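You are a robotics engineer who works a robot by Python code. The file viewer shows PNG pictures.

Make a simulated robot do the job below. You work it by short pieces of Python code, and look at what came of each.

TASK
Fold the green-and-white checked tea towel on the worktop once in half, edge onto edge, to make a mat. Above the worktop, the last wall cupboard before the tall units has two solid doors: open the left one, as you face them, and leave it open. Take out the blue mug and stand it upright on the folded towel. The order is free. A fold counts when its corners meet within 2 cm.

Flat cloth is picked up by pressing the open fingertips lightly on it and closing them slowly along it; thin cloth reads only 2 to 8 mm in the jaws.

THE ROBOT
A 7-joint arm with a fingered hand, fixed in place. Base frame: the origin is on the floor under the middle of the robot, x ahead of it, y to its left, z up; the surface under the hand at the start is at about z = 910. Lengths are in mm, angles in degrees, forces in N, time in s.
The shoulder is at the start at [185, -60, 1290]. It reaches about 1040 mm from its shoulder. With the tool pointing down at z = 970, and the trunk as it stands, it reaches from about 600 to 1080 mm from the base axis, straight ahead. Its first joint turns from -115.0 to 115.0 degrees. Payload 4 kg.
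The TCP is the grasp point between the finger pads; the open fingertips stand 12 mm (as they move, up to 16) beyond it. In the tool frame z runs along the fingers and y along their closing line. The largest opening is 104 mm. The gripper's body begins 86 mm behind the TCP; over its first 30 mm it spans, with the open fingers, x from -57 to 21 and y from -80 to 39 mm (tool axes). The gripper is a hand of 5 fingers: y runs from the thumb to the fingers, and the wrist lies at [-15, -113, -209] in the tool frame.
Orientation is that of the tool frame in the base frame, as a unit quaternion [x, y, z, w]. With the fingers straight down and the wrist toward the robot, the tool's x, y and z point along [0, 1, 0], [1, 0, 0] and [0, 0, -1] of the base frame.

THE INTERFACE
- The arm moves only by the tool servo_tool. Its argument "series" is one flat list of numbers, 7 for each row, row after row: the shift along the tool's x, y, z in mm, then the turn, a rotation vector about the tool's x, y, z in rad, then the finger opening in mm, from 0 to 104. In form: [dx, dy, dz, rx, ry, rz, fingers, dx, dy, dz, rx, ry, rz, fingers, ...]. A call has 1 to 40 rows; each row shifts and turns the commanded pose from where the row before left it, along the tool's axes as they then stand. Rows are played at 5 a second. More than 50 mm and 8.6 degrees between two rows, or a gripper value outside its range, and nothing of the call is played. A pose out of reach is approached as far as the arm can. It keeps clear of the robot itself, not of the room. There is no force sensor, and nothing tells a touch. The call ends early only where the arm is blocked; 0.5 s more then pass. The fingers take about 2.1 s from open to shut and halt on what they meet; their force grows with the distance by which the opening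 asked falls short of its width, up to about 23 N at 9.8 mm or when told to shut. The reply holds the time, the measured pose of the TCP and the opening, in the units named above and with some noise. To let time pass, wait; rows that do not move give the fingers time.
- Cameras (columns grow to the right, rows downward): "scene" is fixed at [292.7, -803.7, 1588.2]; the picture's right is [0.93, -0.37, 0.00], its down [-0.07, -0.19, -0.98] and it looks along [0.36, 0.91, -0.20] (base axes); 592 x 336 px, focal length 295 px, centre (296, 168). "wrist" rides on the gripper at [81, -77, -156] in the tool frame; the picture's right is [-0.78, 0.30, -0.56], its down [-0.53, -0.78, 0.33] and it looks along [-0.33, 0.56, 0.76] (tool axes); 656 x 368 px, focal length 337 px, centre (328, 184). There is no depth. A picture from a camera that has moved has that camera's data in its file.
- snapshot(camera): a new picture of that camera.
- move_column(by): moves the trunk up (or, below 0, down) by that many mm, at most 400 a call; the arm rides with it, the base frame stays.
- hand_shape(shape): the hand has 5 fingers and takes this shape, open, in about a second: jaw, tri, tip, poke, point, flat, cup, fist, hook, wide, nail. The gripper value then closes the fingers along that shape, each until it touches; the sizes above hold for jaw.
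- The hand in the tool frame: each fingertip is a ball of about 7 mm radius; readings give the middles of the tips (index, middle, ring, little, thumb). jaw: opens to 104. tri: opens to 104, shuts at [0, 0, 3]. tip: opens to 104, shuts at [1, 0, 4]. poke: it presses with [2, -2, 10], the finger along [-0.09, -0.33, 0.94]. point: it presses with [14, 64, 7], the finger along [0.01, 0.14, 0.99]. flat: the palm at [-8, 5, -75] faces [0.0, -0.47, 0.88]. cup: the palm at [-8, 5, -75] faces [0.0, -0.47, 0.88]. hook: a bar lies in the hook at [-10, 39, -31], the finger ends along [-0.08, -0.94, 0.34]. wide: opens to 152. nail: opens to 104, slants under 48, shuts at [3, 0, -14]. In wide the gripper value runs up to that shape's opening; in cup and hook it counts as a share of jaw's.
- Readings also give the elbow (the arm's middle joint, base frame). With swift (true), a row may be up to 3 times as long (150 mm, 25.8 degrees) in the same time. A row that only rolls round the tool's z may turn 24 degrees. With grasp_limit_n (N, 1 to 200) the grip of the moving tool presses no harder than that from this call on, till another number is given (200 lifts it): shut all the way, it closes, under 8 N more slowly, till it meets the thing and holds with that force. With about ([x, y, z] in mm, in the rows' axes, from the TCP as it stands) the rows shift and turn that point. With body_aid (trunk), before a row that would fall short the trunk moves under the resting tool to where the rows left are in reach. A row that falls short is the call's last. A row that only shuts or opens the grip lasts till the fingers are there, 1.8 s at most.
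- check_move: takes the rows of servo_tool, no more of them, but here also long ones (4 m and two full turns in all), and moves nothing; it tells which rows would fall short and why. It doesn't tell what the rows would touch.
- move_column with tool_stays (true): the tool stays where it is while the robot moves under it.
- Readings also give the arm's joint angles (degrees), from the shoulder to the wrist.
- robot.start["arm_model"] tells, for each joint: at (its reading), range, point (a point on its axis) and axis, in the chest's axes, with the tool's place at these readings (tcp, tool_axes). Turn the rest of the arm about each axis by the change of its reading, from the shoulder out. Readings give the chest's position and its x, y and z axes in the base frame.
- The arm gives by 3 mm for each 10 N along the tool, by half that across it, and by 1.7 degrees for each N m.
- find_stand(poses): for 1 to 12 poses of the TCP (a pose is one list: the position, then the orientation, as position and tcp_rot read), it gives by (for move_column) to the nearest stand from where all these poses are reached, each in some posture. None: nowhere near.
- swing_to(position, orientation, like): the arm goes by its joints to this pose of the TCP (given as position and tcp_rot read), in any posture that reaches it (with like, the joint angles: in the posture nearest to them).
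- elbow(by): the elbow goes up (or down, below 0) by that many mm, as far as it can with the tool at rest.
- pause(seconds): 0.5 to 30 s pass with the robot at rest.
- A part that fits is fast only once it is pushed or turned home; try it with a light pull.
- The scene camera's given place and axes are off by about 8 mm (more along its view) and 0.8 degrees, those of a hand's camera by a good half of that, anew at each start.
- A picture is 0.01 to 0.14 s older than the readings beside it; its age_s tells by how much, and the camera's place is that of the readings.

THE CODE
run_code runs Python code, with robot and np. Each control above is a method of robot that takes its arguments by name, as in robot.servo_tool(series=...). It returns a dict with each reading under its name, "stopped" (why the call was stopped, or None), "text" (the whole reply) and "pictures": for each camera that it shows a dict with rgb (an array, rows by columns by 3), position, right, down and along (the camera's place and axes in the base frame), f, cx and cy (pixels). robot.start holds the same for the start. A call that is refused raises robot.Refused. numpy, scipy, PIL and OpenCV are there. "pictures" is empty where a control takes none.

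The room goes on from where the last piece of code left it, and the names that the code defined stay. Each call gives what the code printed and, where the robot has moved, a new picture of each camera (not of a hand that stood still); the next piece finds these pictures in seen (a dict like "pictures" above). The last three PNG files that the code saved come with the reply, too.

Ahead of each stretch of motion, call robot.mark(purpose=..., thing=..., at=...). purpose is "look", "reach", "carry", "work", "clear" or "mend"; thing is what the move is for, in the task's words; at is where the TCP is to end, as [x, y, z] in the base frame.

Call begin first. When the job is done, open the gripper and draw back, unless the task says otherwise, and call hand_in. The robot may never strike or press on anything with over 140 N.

Request:
begin()

```text
The code runs in /workdir/runs/start0.
clock: 0.0
position: [528.4, 313.3, 1623.0]
tcp_rot: [0.707, 0.707, -0.001, 0.0]
finger_gap: 103.6
shape: jaw
fingertips: [[5.8, 57.5, 2.4], [-10.2, 58.5, 3.7], [-27.9, 58.9, 0.4], [-42.7, 57.0, -19.2], [0.3, -58.9, 1.6]]
joint angles: [-62.1, 3.6, -5.1, 73.6, -30.4, 81.9, 55.8]
elbow: [220.2, -4.5, 1709.2]
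trunk travel left (down, up): [-825.0, 85.0]
chest position: [185.7, 0.9, 1289.5]
chest axes: [[1.0, -0.0002, -0.0005], [0.0002, 1.0, -0.0002], [0.0005, 0.0002, 1.0]]
at 0 s; pictures: scene, wrist
```

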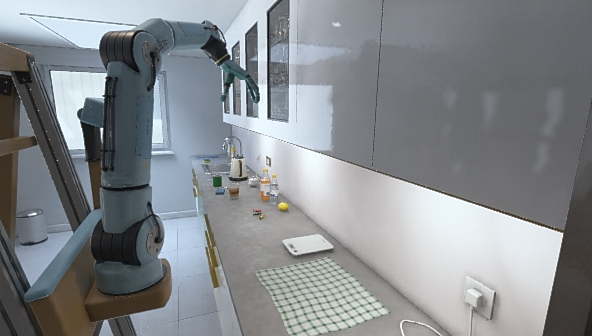

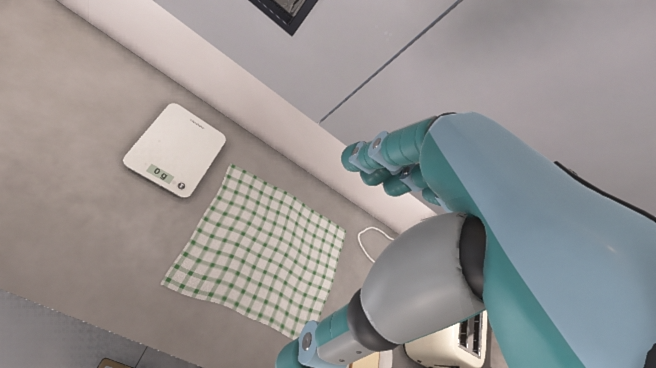

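```python
import numpy as np, cv2
from PIL import Image
s=robot.start
for k,v in s.items():
    if k!='pictures': print(k, v)
for c,p in s['pictures'].items():
    print(c,{k:v for k,v in p.items() if k!='rgb'})
    Image.fromarray(p['rgb']).resize((p['rgb'].shape[1]*3,p['rgb'].shape[0]*3),Image.LANCZOS).save(f'{c}0.png')
```

```text
stopped None
text clock: 0.0
position: [528.4, 313.3, 1623.0]
tcp_rot: [0.707, 0.707, -0.001, 0.0]
finger_gap: 103.6
shape: jaw
fingertips: [[5.8, 57.5, 2.4], [-10.2, 58.5, 3.7], [-27.9, 58.9, 0.4], [-42.7, 57.0, -19.2], [0.3, -58.9, 1.6]]
joint angles: [-62.1, 3.6, -5.1, 73.6, -30.4, 81.9, 55.8]
elbow: [220.2, -4.5, 1709.2]
trunk travel left (down, up): [-825.0, 85.0]
chest position: [185.7, 0.9, 1289.5]
chest axes: [[1.0, -0.0002, -0.0005], [0.0002, 1.0, -0.0002], [0.0005, 0.0002, 1.0]]
clock 0.0
position [528.4, 313.3, 1623.0]
tcp_rot [0.707, 0.707, -0.001, 0.0]
finger_gap 103.6
shape jaw
fingertips [[5.8, 57.5, 2.4], [-10.2, 58.5, 3.7], [-27.9, 58.9, 0.4], [-42.7, 57.0, -19.2], [0.3, -58.9, 1.6]]
joint angles [-62.1, 3.6, -5.1, 73.6, -30.4, 81.9, 55.8]
elbow [220.2, -4.5, 1709.2]
trunk travel left (down, up) [-825.0, 85.0]
chest position [185.7, 0.9, 1289.5]
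chest axes [[1.0, -0.0002, -0.0005], [0.0002, 1.0, -0.0002], [0.0005, 0.0002, 1.0]]
arm_model {'at': [-62.14, 3.6, -5.13, 73.6, -30.37, 81.87, 55.81], 'range': [[-112.0, 112.0], [-18.0, 155.0], [-147.0, 147.0], [2.0, 147.0], [-164.0, 164.0], [-115.0, 115.0], [-172.0, 172.0]], 'point': [[-0.6, -60.3, -99.6], [-0.7, -60.3, 0.4], [3.0, -53.3, 127.4], [33.3, -3.3, 421.1], [92.0, 87.8, 486.9], [227.4, 297.2, 543.8], [269.5, 297.2, 487.9]], 'axis': [[0.0005, 0.0002, -1.0], [-0.8841, 0.4673, -0.0004], [0.0288, 0.0553, 0.9981], [-0.8389, 0.5442, -0.0059], [0.5295, 0.8187, 0.2223], [-0.6602, 0.5623, -0.498], [0.6022, 0.0, -0.7983]], 'slides': [False, False, False, False, False, False, False], 'tcp': [341.0, 312.2, 334.6], 'tool_axes': [[0.0002, 1.0, 0.0002], [1.0, -0.0002, 0.0005], [0.0005, 0.0002, -1.0]]}
scene {'position': array([ 292.7, -803.7, 1588.2]), 'right': array([ 0.9308, -0.3656,  0.    ]), 'down': array([-0.074 , -0.1883, -0.9793]), 'along': array([ 0.358 ,  0.9115, -0.2023]), 'f': 295.3, 'cx': 296.0, 'cy': 168.0, 'age_s': 0.084}
wrist {'position': array([ 449.6,  392.7, 1778.5]), 'right': array([ 0.2953, -0.7761,  0.5571]), 'down': array([-0.7772, -0.5342, -0.3324]), 'along': array([ 0.5556, -0.3348, -0.761 ]), 'f': 336.6, 'cx': 328.0, 'cy': 184.0, 'age_s': 0.023}
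at 0 s; pictures: scene0.png, wrist0.png
```

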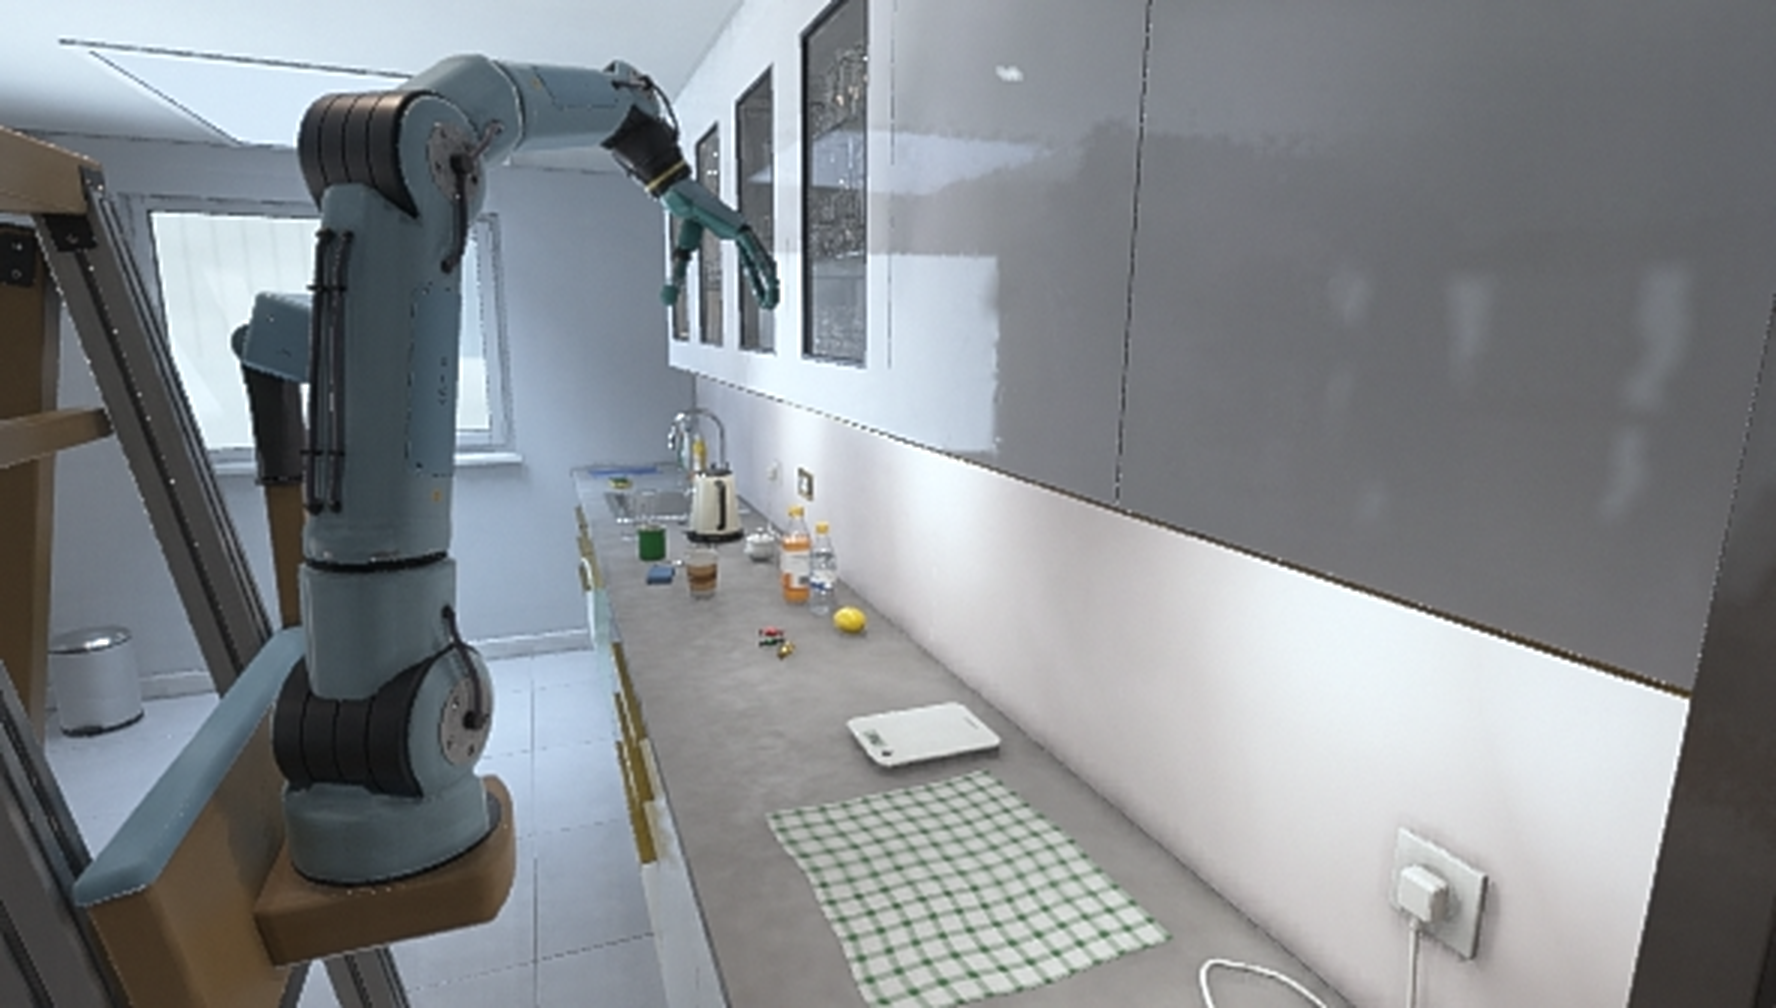

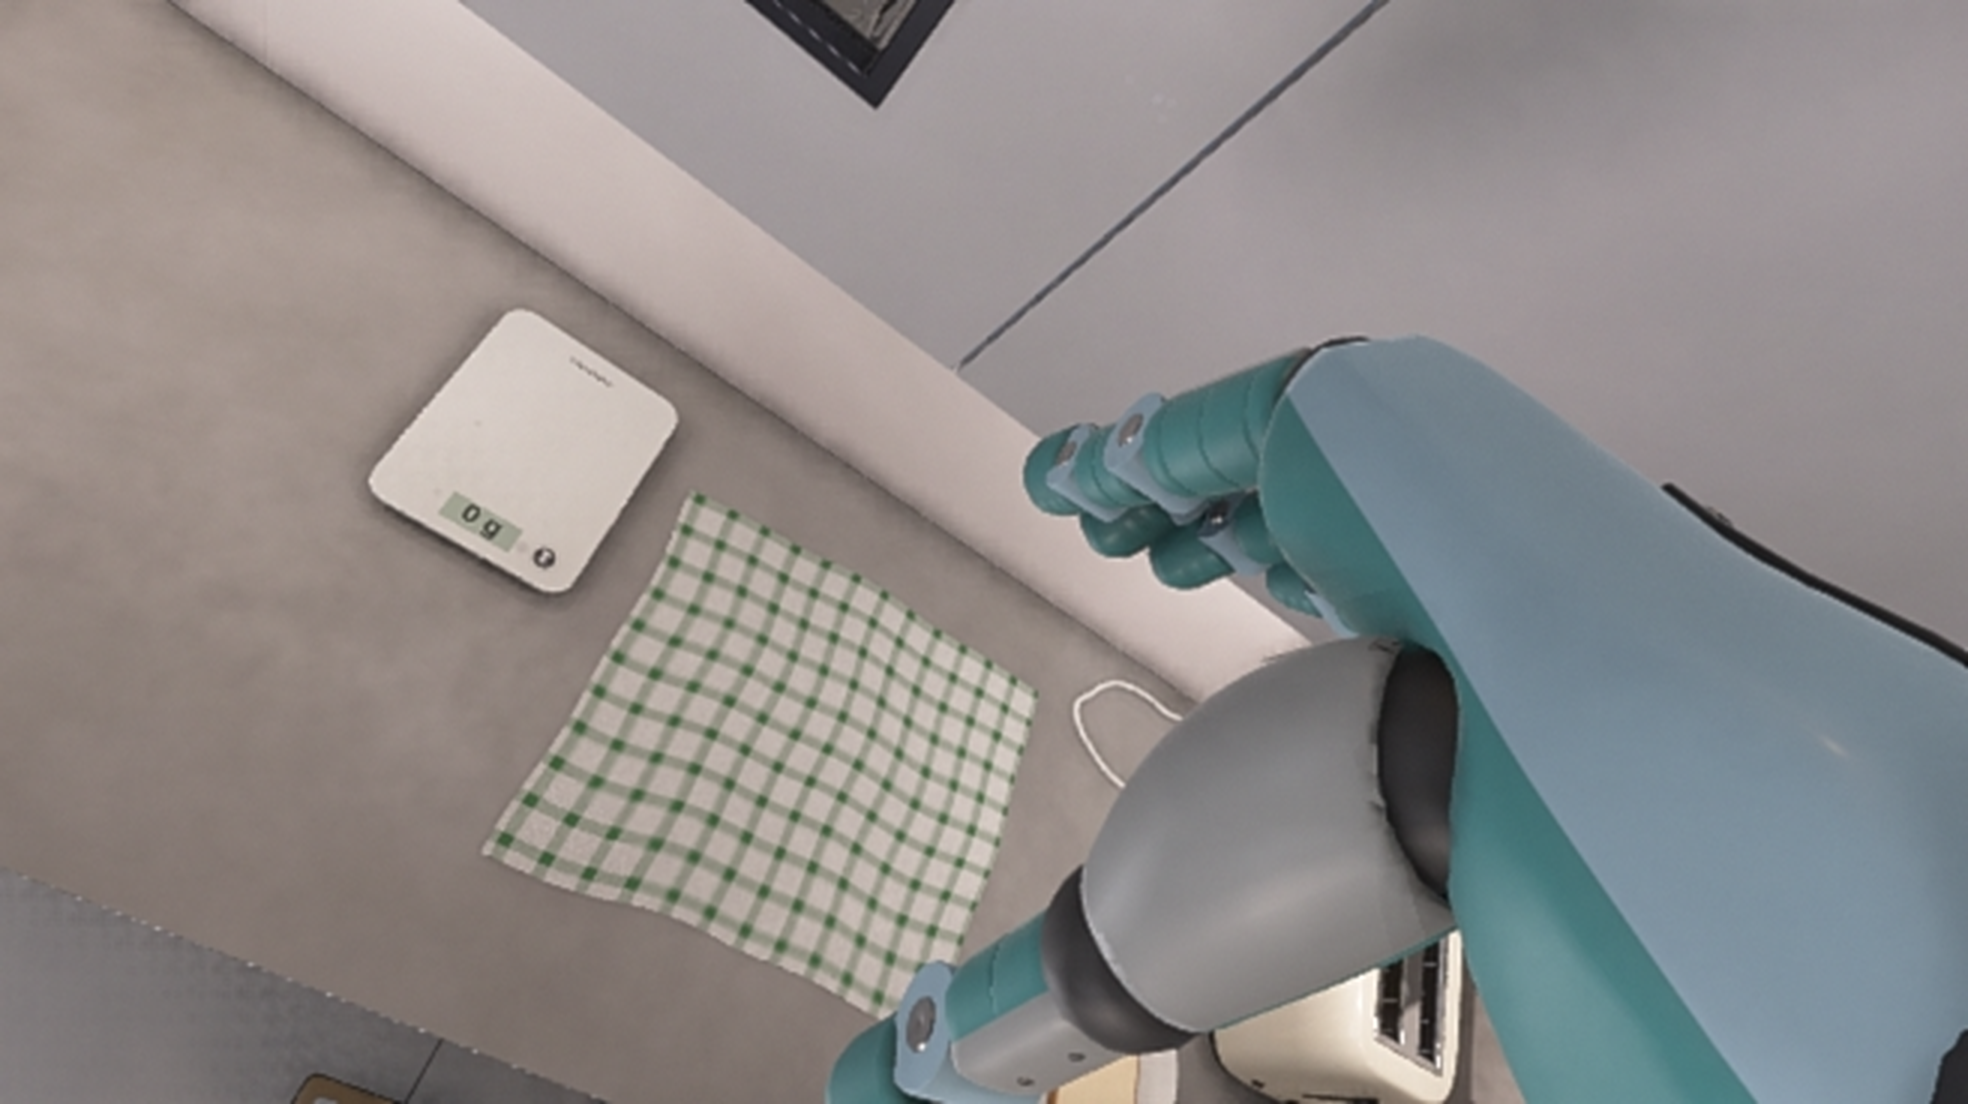

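```python
from scipy.spatial.transform import Rotation as R, Slerp
np.set_printoptions(precision=1,suppress=True,linewidth=150)
def ray(p,u,v):
    d=np.array(p['along'])+np.array(p['right'])*(u-p['cx'])/p['f']+np.array(p['down'])*(v-p['cy'])/p['f']
    return np.array(p['position']),d/np.linalg.norm(d)
def hit(p,u,v,ax,val):
    o,d=ray(p,u,v); return o+d*(val-o[ax])/d[ax]
def proj(p,X):
    d=np.array(X,float)-p['position']; z=d@p['along']
    return np.array([p['cx']+p['f']*(d@p['right'])/z,p['cy']+p['f']*(d@p['down'])/z])
def tri(*obs):
    A=np.zeros((3,3));b=np.zeros(3);rs=[]
    for p,u,v in obs:
        o,d=ray(p,u,v);M=np.eye(3)-np.outer(d,d);A+=M;b+=M@o;rs.append((o,M))
    X=np.linalg.solve(A,b);return X,[round(float(np.linalg.norm(M@(X-o))),1) for o,M in rs]
def crop(p,x0,y0,x1,y1,k,name):
    im=Image.fromarray(p['rgb'][y0:y1,x0:x1]).resize(((x1-x0)*k,(y1-y0)*k),Image.BICUBIC);im.save(name)
S0=s['pictures']['scene'];W0=s['pictures']['wrist']
pairs={'farL':((987,770),(694,491)),'nearL':((767,815),(482,851)),'farR':((1172,937),(1040,692)),'scaleNL':((848,722),(368,482)),'scaleFR':((1000,742),(679,418)),'doorL_bot':((889,428),(958,369)),'glass corner':((866,367),(877,108))}
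for k,(a,b) in pairs.items():
    a=np.array(a)/3;b=np.array(b)/3
    print(k,tri((S0,*a),(W0,*b)),hit(S0,*a,2,910),hit(W0,*b,2,910))
for uv in [(0,872),(600,1104),(170,0),(1205,700)]:
    print(uv,hit(W0,uv[0]/3,uv[1]/3,2,910))
for uv in [(725,1008),(620,640),(1350,1008),(950,680)]:
    print(uv,hit(S0,uv[0]/3,uv[1]/3,2,910))
crop(S0,270,90,450,220,8,'a.png');crop(S0,420,120,592,300,6,'b.png');crop(W0,270,40,400,170,8,'c.png')
```

```text
farL (array([921.4, 320.6, 912.1]), [22.9, 22.9]) [893.6 308.7 910. ] [948.7 315.9 910. ]
nearL (array([567.4, 313.3, 908.6]), [18.9, 18.9]) [547.2 308.2 910. ] [586.2 310.8 910. ]
farR (array([938.5, -98.4, 914.5]), [24.3, 24.3]) [ 910.4 -104.3  910. ] [ 969.  -112.9  910. ]
scaleNL (array([766.7, 534.2, 921.8]), [22.7, 22.7]) [748.3 545.2 910. ] [795.6 534.3 910. ]
scaleFR (array([969.4, 368.4, 928.9]), [22.9, 22.9]) [956.9 383.5 910. ] [1008.4  363.8  910. ]
doorL_bot (array([ 738.9,  300.6, 1457.4]), [14.7, 14.7]) [2387.7 4512.6  910. ] [1286.2  127.9  910. ]
glass corner (array([ 737.7,  389.3, 1535.8]), [14.9, 14.9]) [ 4911.2 11861.2   910. ] [1565.8  369.9  910. ]
(0, 872) [462.9 548.1 910. ]
(600, 1104) [463.5 143.2 910. ]
(170, 0) [1076.6  884.9  910. ]
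(1205, 700) [1088.9 -343.4  910. ]
(725, 1008) [421.9 -25.3 910. ]
(620, 640) [ 417.8 1106.4  910. ]
(1350, 1008) [1008.3 -255.6  910. ]
(950, 680) [990.7 646.3 910. ]
at 0 s; pictures: a.png, b.png, c.png
```

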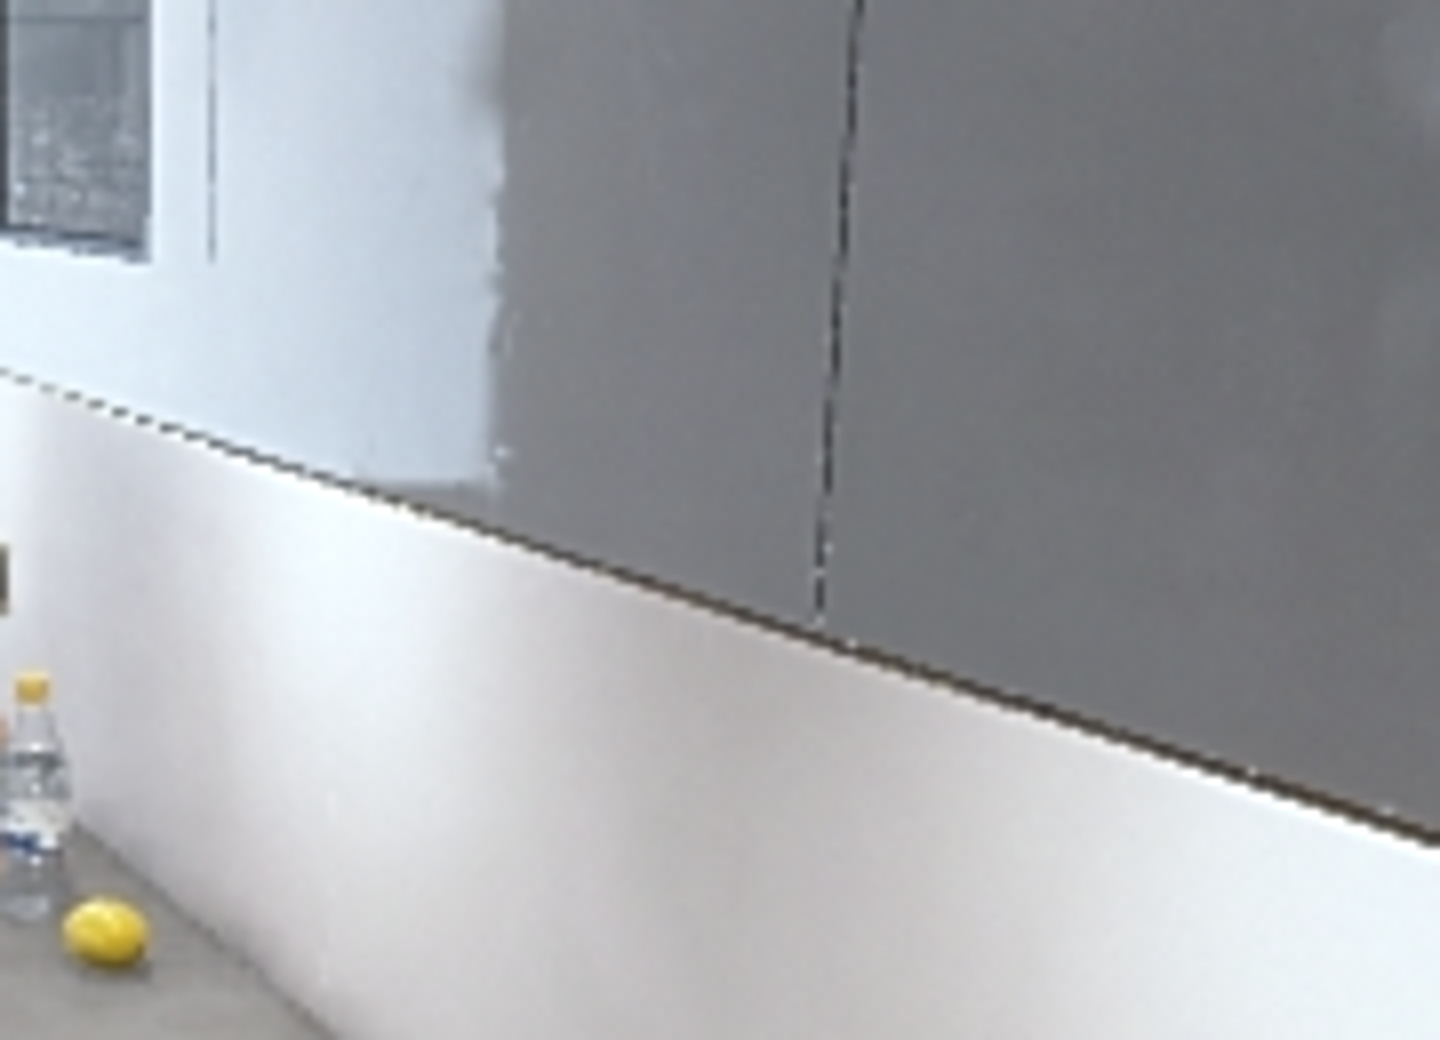

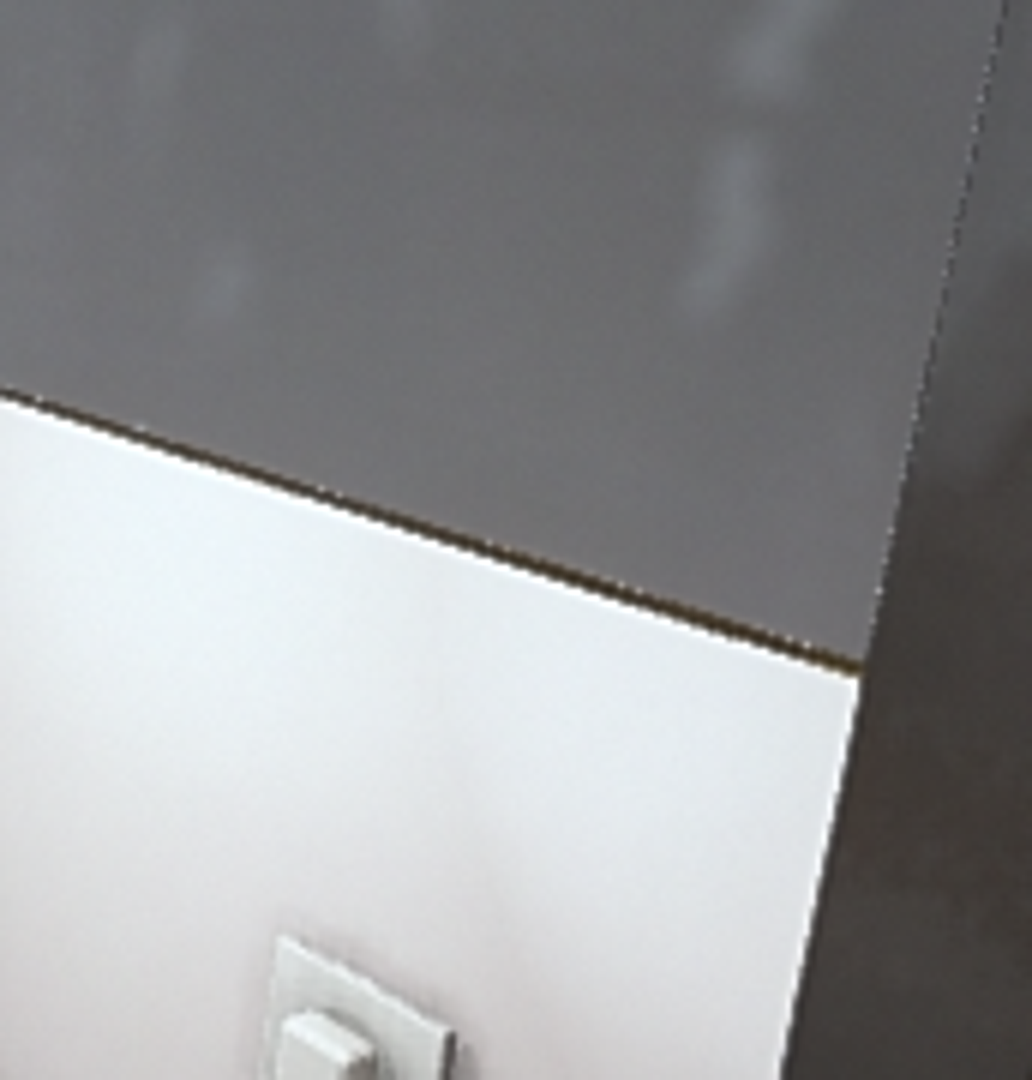

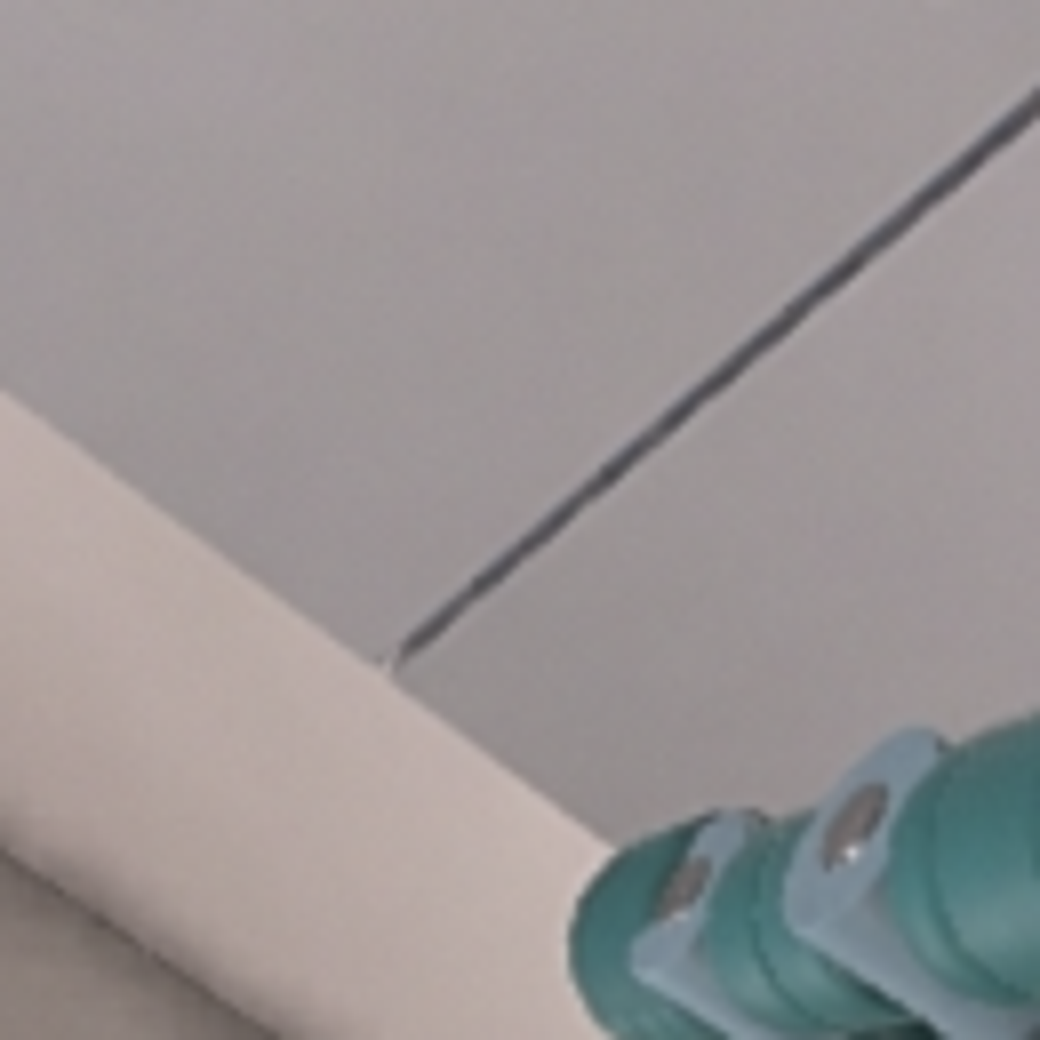

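```python
from PIL import ImageDraw
def pose(r): return np.array(r['position'],float),R.from_quat(r['tcp_rot'])
def overlay(p,pts,name,k=3,box=None):
    im=Image.fromarray(p['rgb']).resize((p['rgb'].shape[1]*k,p['rgb'].shape[0]*k),Image.BICUBIC);d=ImageDraw.Draw(im)
    for X in pts:
        u,v=proj(p,X)*k; d.ellipse([u-4,v-4,u+4,v+4],outline=(255,0,0),width=2)
    if box: im=im.crop([b*k for b in box])
    im.save(name)
P,Q=pose(s)
tips=[P+Q.apply(t) for t in s['fingertips']]
am=s['arm_model'];C=np.array(s['chest position'])
jp=[C+np.array(x) for x in am['point']]
overlay(S0,tips+jp+[P],'a.png',5,(60,0,330,336))
overlay(W0,tips+[P],'b.png',3)
print([proj(W0,t) for t in tips]);print([proj(S0,t) for t in tips])
crop(S0,180,150,300,336,7,'c.png')
```

```text
[array([342.3, 162.5]), array([359.6, 175.3]), array([382. , 187.1]), array([418.1, 191.6]), array([284.7, 353.3])]
[array([259.8,  98.3]), array([261.1,  98.5]), array([262.5,  97.5]), array([262.9,  91.8]), array([229. ,  97.7])]
at 0 s; pictures: a.png, b.png, c.png
```

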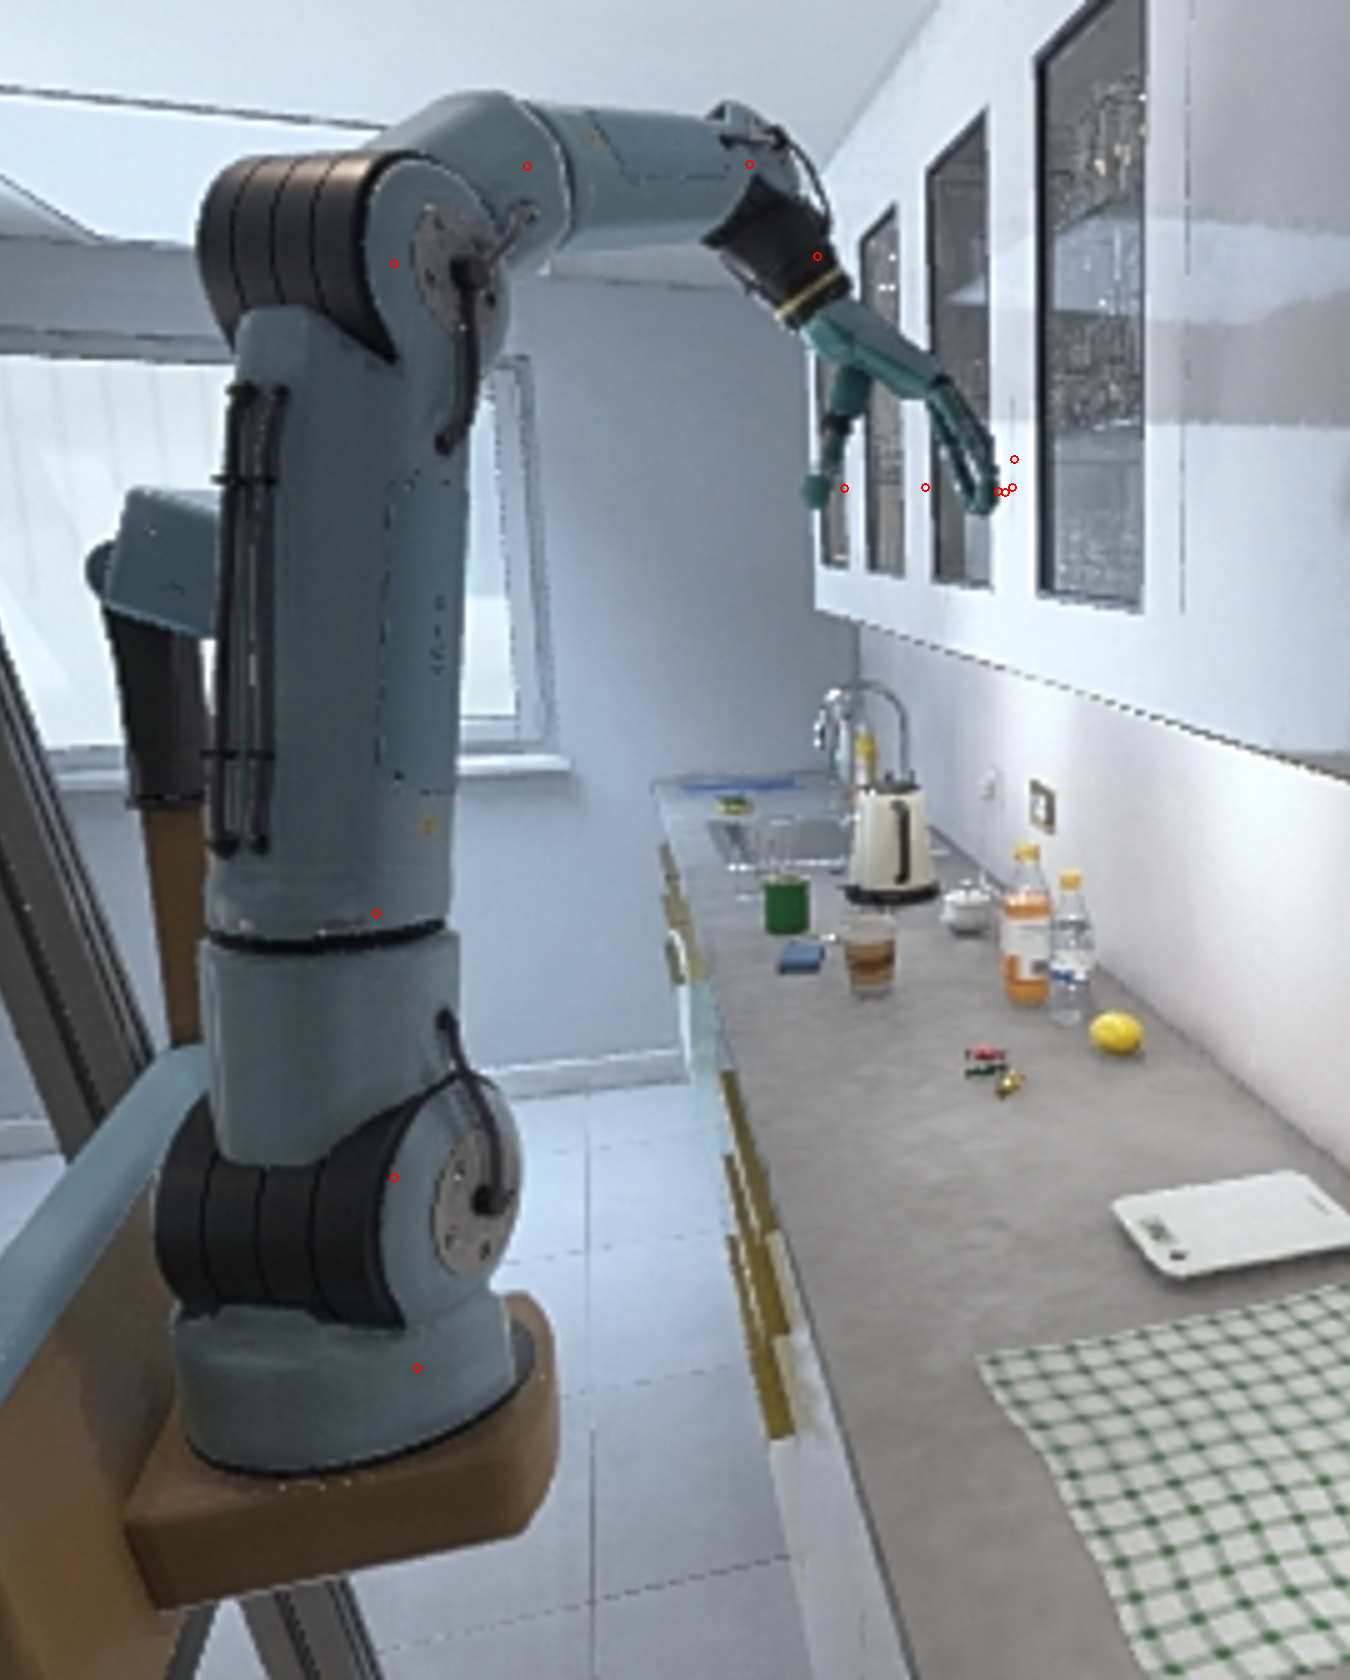

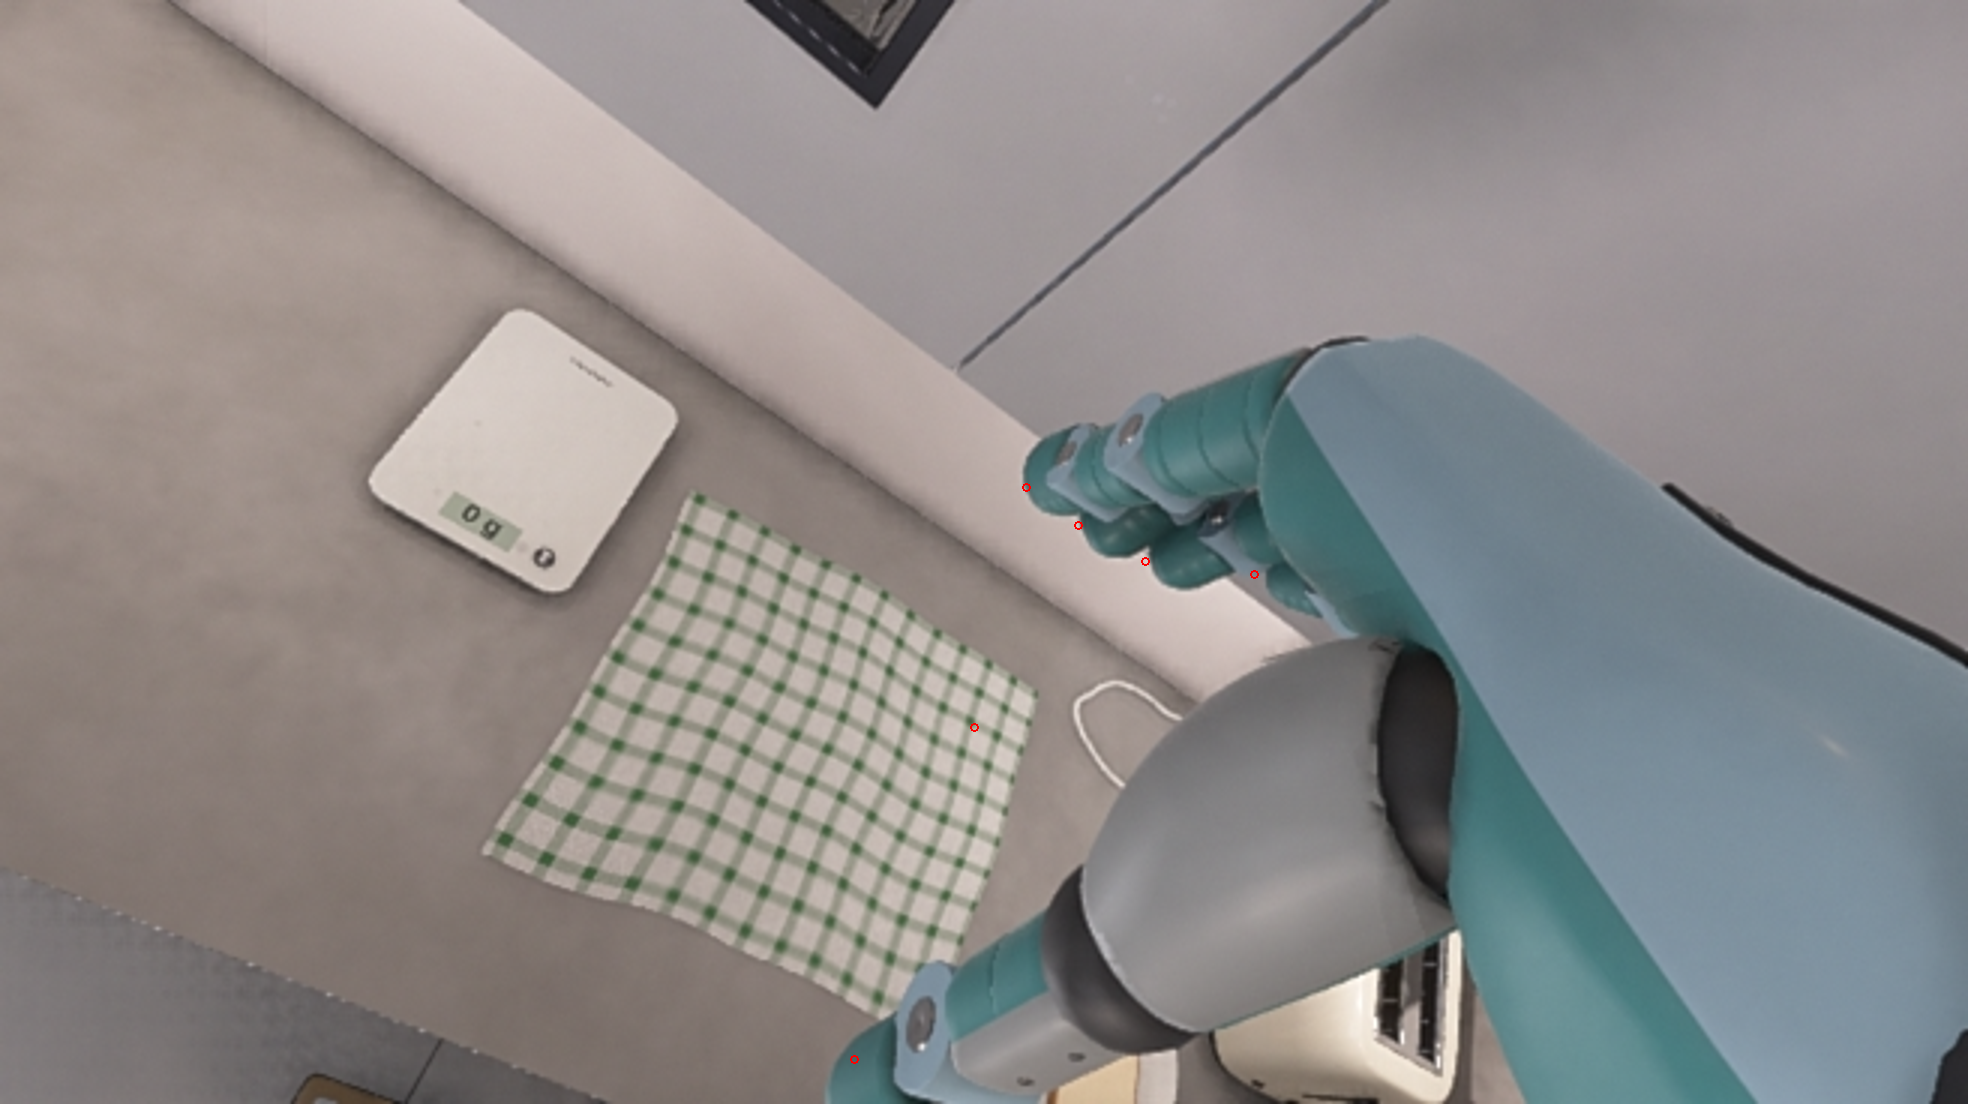

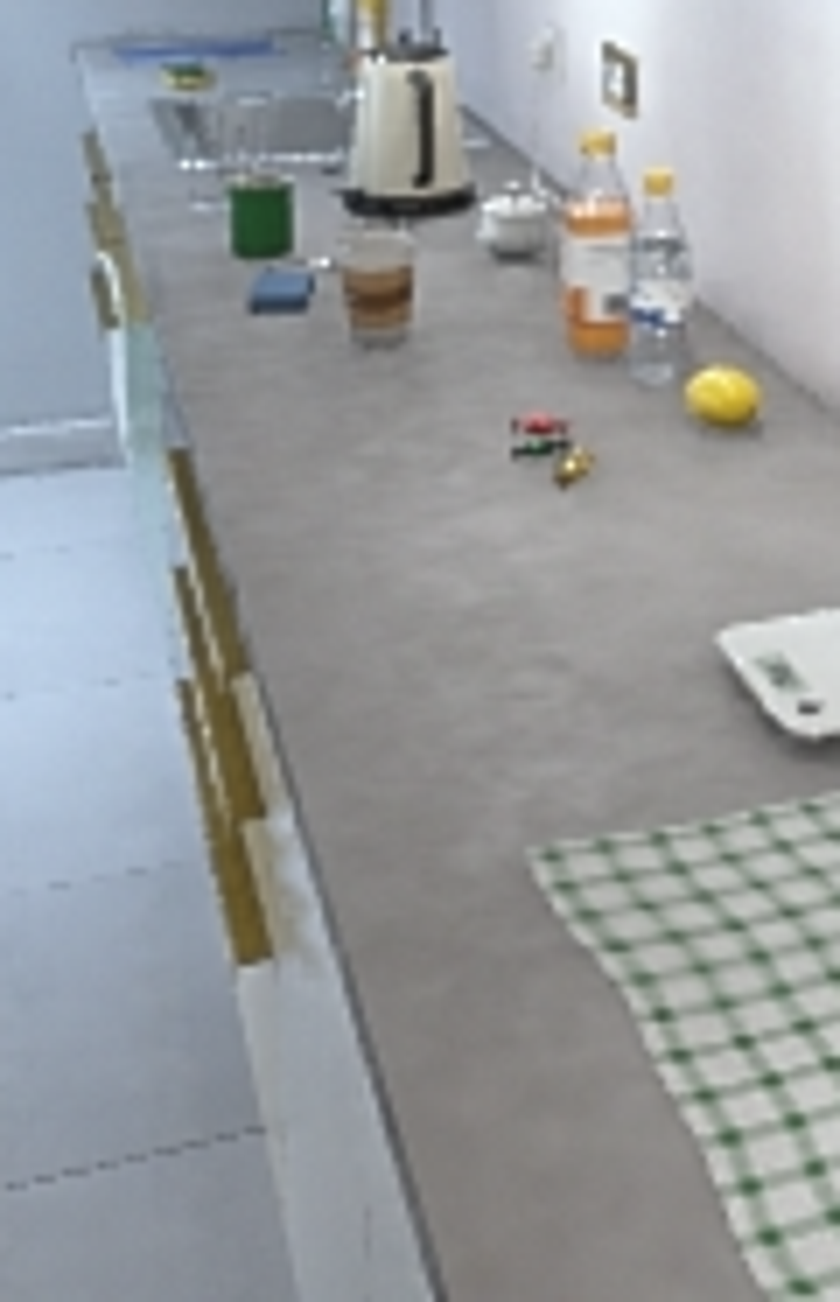

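```python
from scipy.ndimage import map_coordinates, gaussian_filter, gaussian_filter1d
def avgshot(cam,n=5):
    ps=[robot.snapshot(camera=cam)['pictures'][cam] for _ in range(n)]
    p=dict(ps[0]);p['rgb']=np.mean([q['rgb'].astype(float) for q in ps],0).round().astype(np.uint8)
    for k in('position','right','down','along'): p[k]=np.mean([q[k] for q in ps],0)
    return p
S0a=avgshot('scene');W0a=avgshot('wrist')
print({k:np.round(v,4).tolist() for k,v in W0a.items() if k!='rgb'})
def edge(p,a,b,mode='edge',w=4,n=30,ch=None):
    # pixel coords: continuous, pixel centre at +0.5
    g=p['rgb'].astype(float); g=g.mean(2) if ch is None else g@np.array(ch,float)
    a=np.array(a,float);b=np.array(b,float);t=(b-a)/np.linalg.norm(b-a);nn=np.array([-t[1],t[0]])
    ss=np.arange(-w,w+.01,.1);out=[]
    for f in np.linspace(0,1,n):
        c=a+(b-a)*f;pr=0
        for o in(-1.5,-.75,0,.75,1.5):
            q=c+t*o+np.outer(ss,nn);pr=pr+map_coordinates(g,[q[:,1]-.5,q[:,0]-.5],order=3,mode='nearest')
        pr=gaussian_filter1d(pr,4,mode='nearest')
        if mode=='dark': i=np.argmin(pr)
        elif mode=='up': i=np.argmax(np.gradient(pr))
        elif mode=='down': i=np.argmin(np.gradient(pr))
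        else: i=np.argmax(abs(np.gradient(pr)))
        out.append(c+nn*ss[i])
    out=np.array(out)
    x=(out-a)@t;y=(out-a)@nn;m=np.ones(len(x),bool)
    for _ in range(3):
        k=np.polyfit(x[m],y[m],1);r=y-np.polyval(k,x);m=abs(r)<max(.35,2*np.std(r[m]))
    k2=np.polyfit(x[m],y[m],2)
    L=np.linalg.norm(b-a)
    print('rms %.2f n %d sag %.2f'%(np.std(r[m]),m.sum(),k2[0]*L*L/4))
    return np.array([a+nn*np.polyval(k,0),b+nn*np.polyval(k,L)])
T=lambda *a:[np.array(x)/3 for x in a]
LS={};LW={}
LS['doorbot']=edge(S0a,*T((1010,471),(1680,690)),'down',w=3)
LS['stripbot']=edge(S0a,*T((1010,473),(1680,695)),'up',w=3)
LS['seamM']=edge(S0a,*T((1149,10),(1117,490)),'dark',w=3)
LS['seamL']=edge(S0a,*T((894,10),(889,360)),'dark',w=2)
LS['front']=edge(S0a,*T((622,650),(722,1000)),'dark',w=3)
LS['back']=edge(S0a,*T((880,618),(1320,985)),'dark',w=4)
LS['tall']=edge(S0a,*T((1687,715),(1633,1000)),'edge',w=3)
LS['glassR']=edge(S0a,*T((868,10),(865,360)),'edge',w=2)
LS['glassL']=edge(S0a,*T((801,45),(803,350)),'edge',w=2)
LW['seamL']=edge(W0a,*T((970,359),(1375,8)),'dark',w=3)
LW['doorbot']=edge(W0a,*T((470,6),(1020,420)),'edge',w=3)
LW['back']=edge(W0a,*T((180,6),(1190,690)),'dark',w=3)
LW['front']=edge(W0a,*T((10,870),(590,1098)),'edge',w=3,ch=[1,0,-1])
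LW['glassR']=edge(W0a,*T((882,100),(950,8)),'edge',w=2,n=12)
LW['glassB']=edge(W0a,*T((755,6),(870,102)),'edge',w=2,n=12)
print(LS,LW)
crop(W0a,320,120,460,220,10,'a.png');crop(S0a,205,50,275,115,16,'b.png');crop(W0a,260,300,360,368,10,'c.png')
```

```text
{'position': [449.6, 392.7, 1778.5], 'right': [0.2953, -0.7761, 0.5571], 'down': [-0.7772, -0.5342, -0.3324], 'along': [0.5556, -0.3348, -0.761], 'f': 336.6, 'cx': 328.0, 'cy': 184.0, 'age_s': 0.023}
rms 0.11 n 29 sag -0.06
rms 0.09 n 30 sag 0.08
rms 0.18 n 30 sag 0.01
rms 0.23 n 25 sag 0.18
rms 0.68 n 28 sag 1.63
rms 0.14 n 30 sag -0.03
rms 0.06 n 30 sag 0.02
rms 0.10 n 29 sag -0.11
rms 0.05 n 30 sag -0.05
rms 0.10 n 30 sag 0.14
rms 0.05 n 30 sag 0.03
rms 0.12 n 30 sag 0.03
rms 0.21 n 27 sag 0.19
rms 0.02 n 12 sag -0.00
rms 0.04 n 12 sag 0.02
{'doorbot': array([[336.5, 157.4],
       [560.1, 229.7]]), 'stripbot': array([[336.3, 158.9],
       [559.9, 232.1]]), 'seamM': array([[382.9,   3.3],
       [372.4, 163.3]]), 'seamL': array([[298.1,   3.3],
       [296.4, 120. ]]), 'front': array([[206.2, 217. ],
       [243.1, 332.6]]), 'back': array([[293.8, 205.5],
       [441.1, 327.1]]), 'tall': array([[562.6, 238.4],
       [542.9, 333.1]]), 'glassR': array([[289.4,   3.3],
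       [288.8, 120. ]]), 'glassL': array([[267.1,  15. ],
       [267.4, 116.7]])} {'seamL': array([[323.1, 119.4],
       [458.2,   2.5]]), 'doorbot': array([[156. ,   2.9],
       [339.4, 140.8]]), 'back': array([[ 59.4,   3. ],
       [395. , 232.4]]), 'front': array([[  3.3, 290.1],
       [197. , 365.1]]), 'glassR': array([[294.4,  33.6],
       [316.6,   2.6]]), 'glassB': array([[251.2,   2.6],
       [289.5,  34.6]])}
at 0 s; pictures: a.png, b.png, c.png
```

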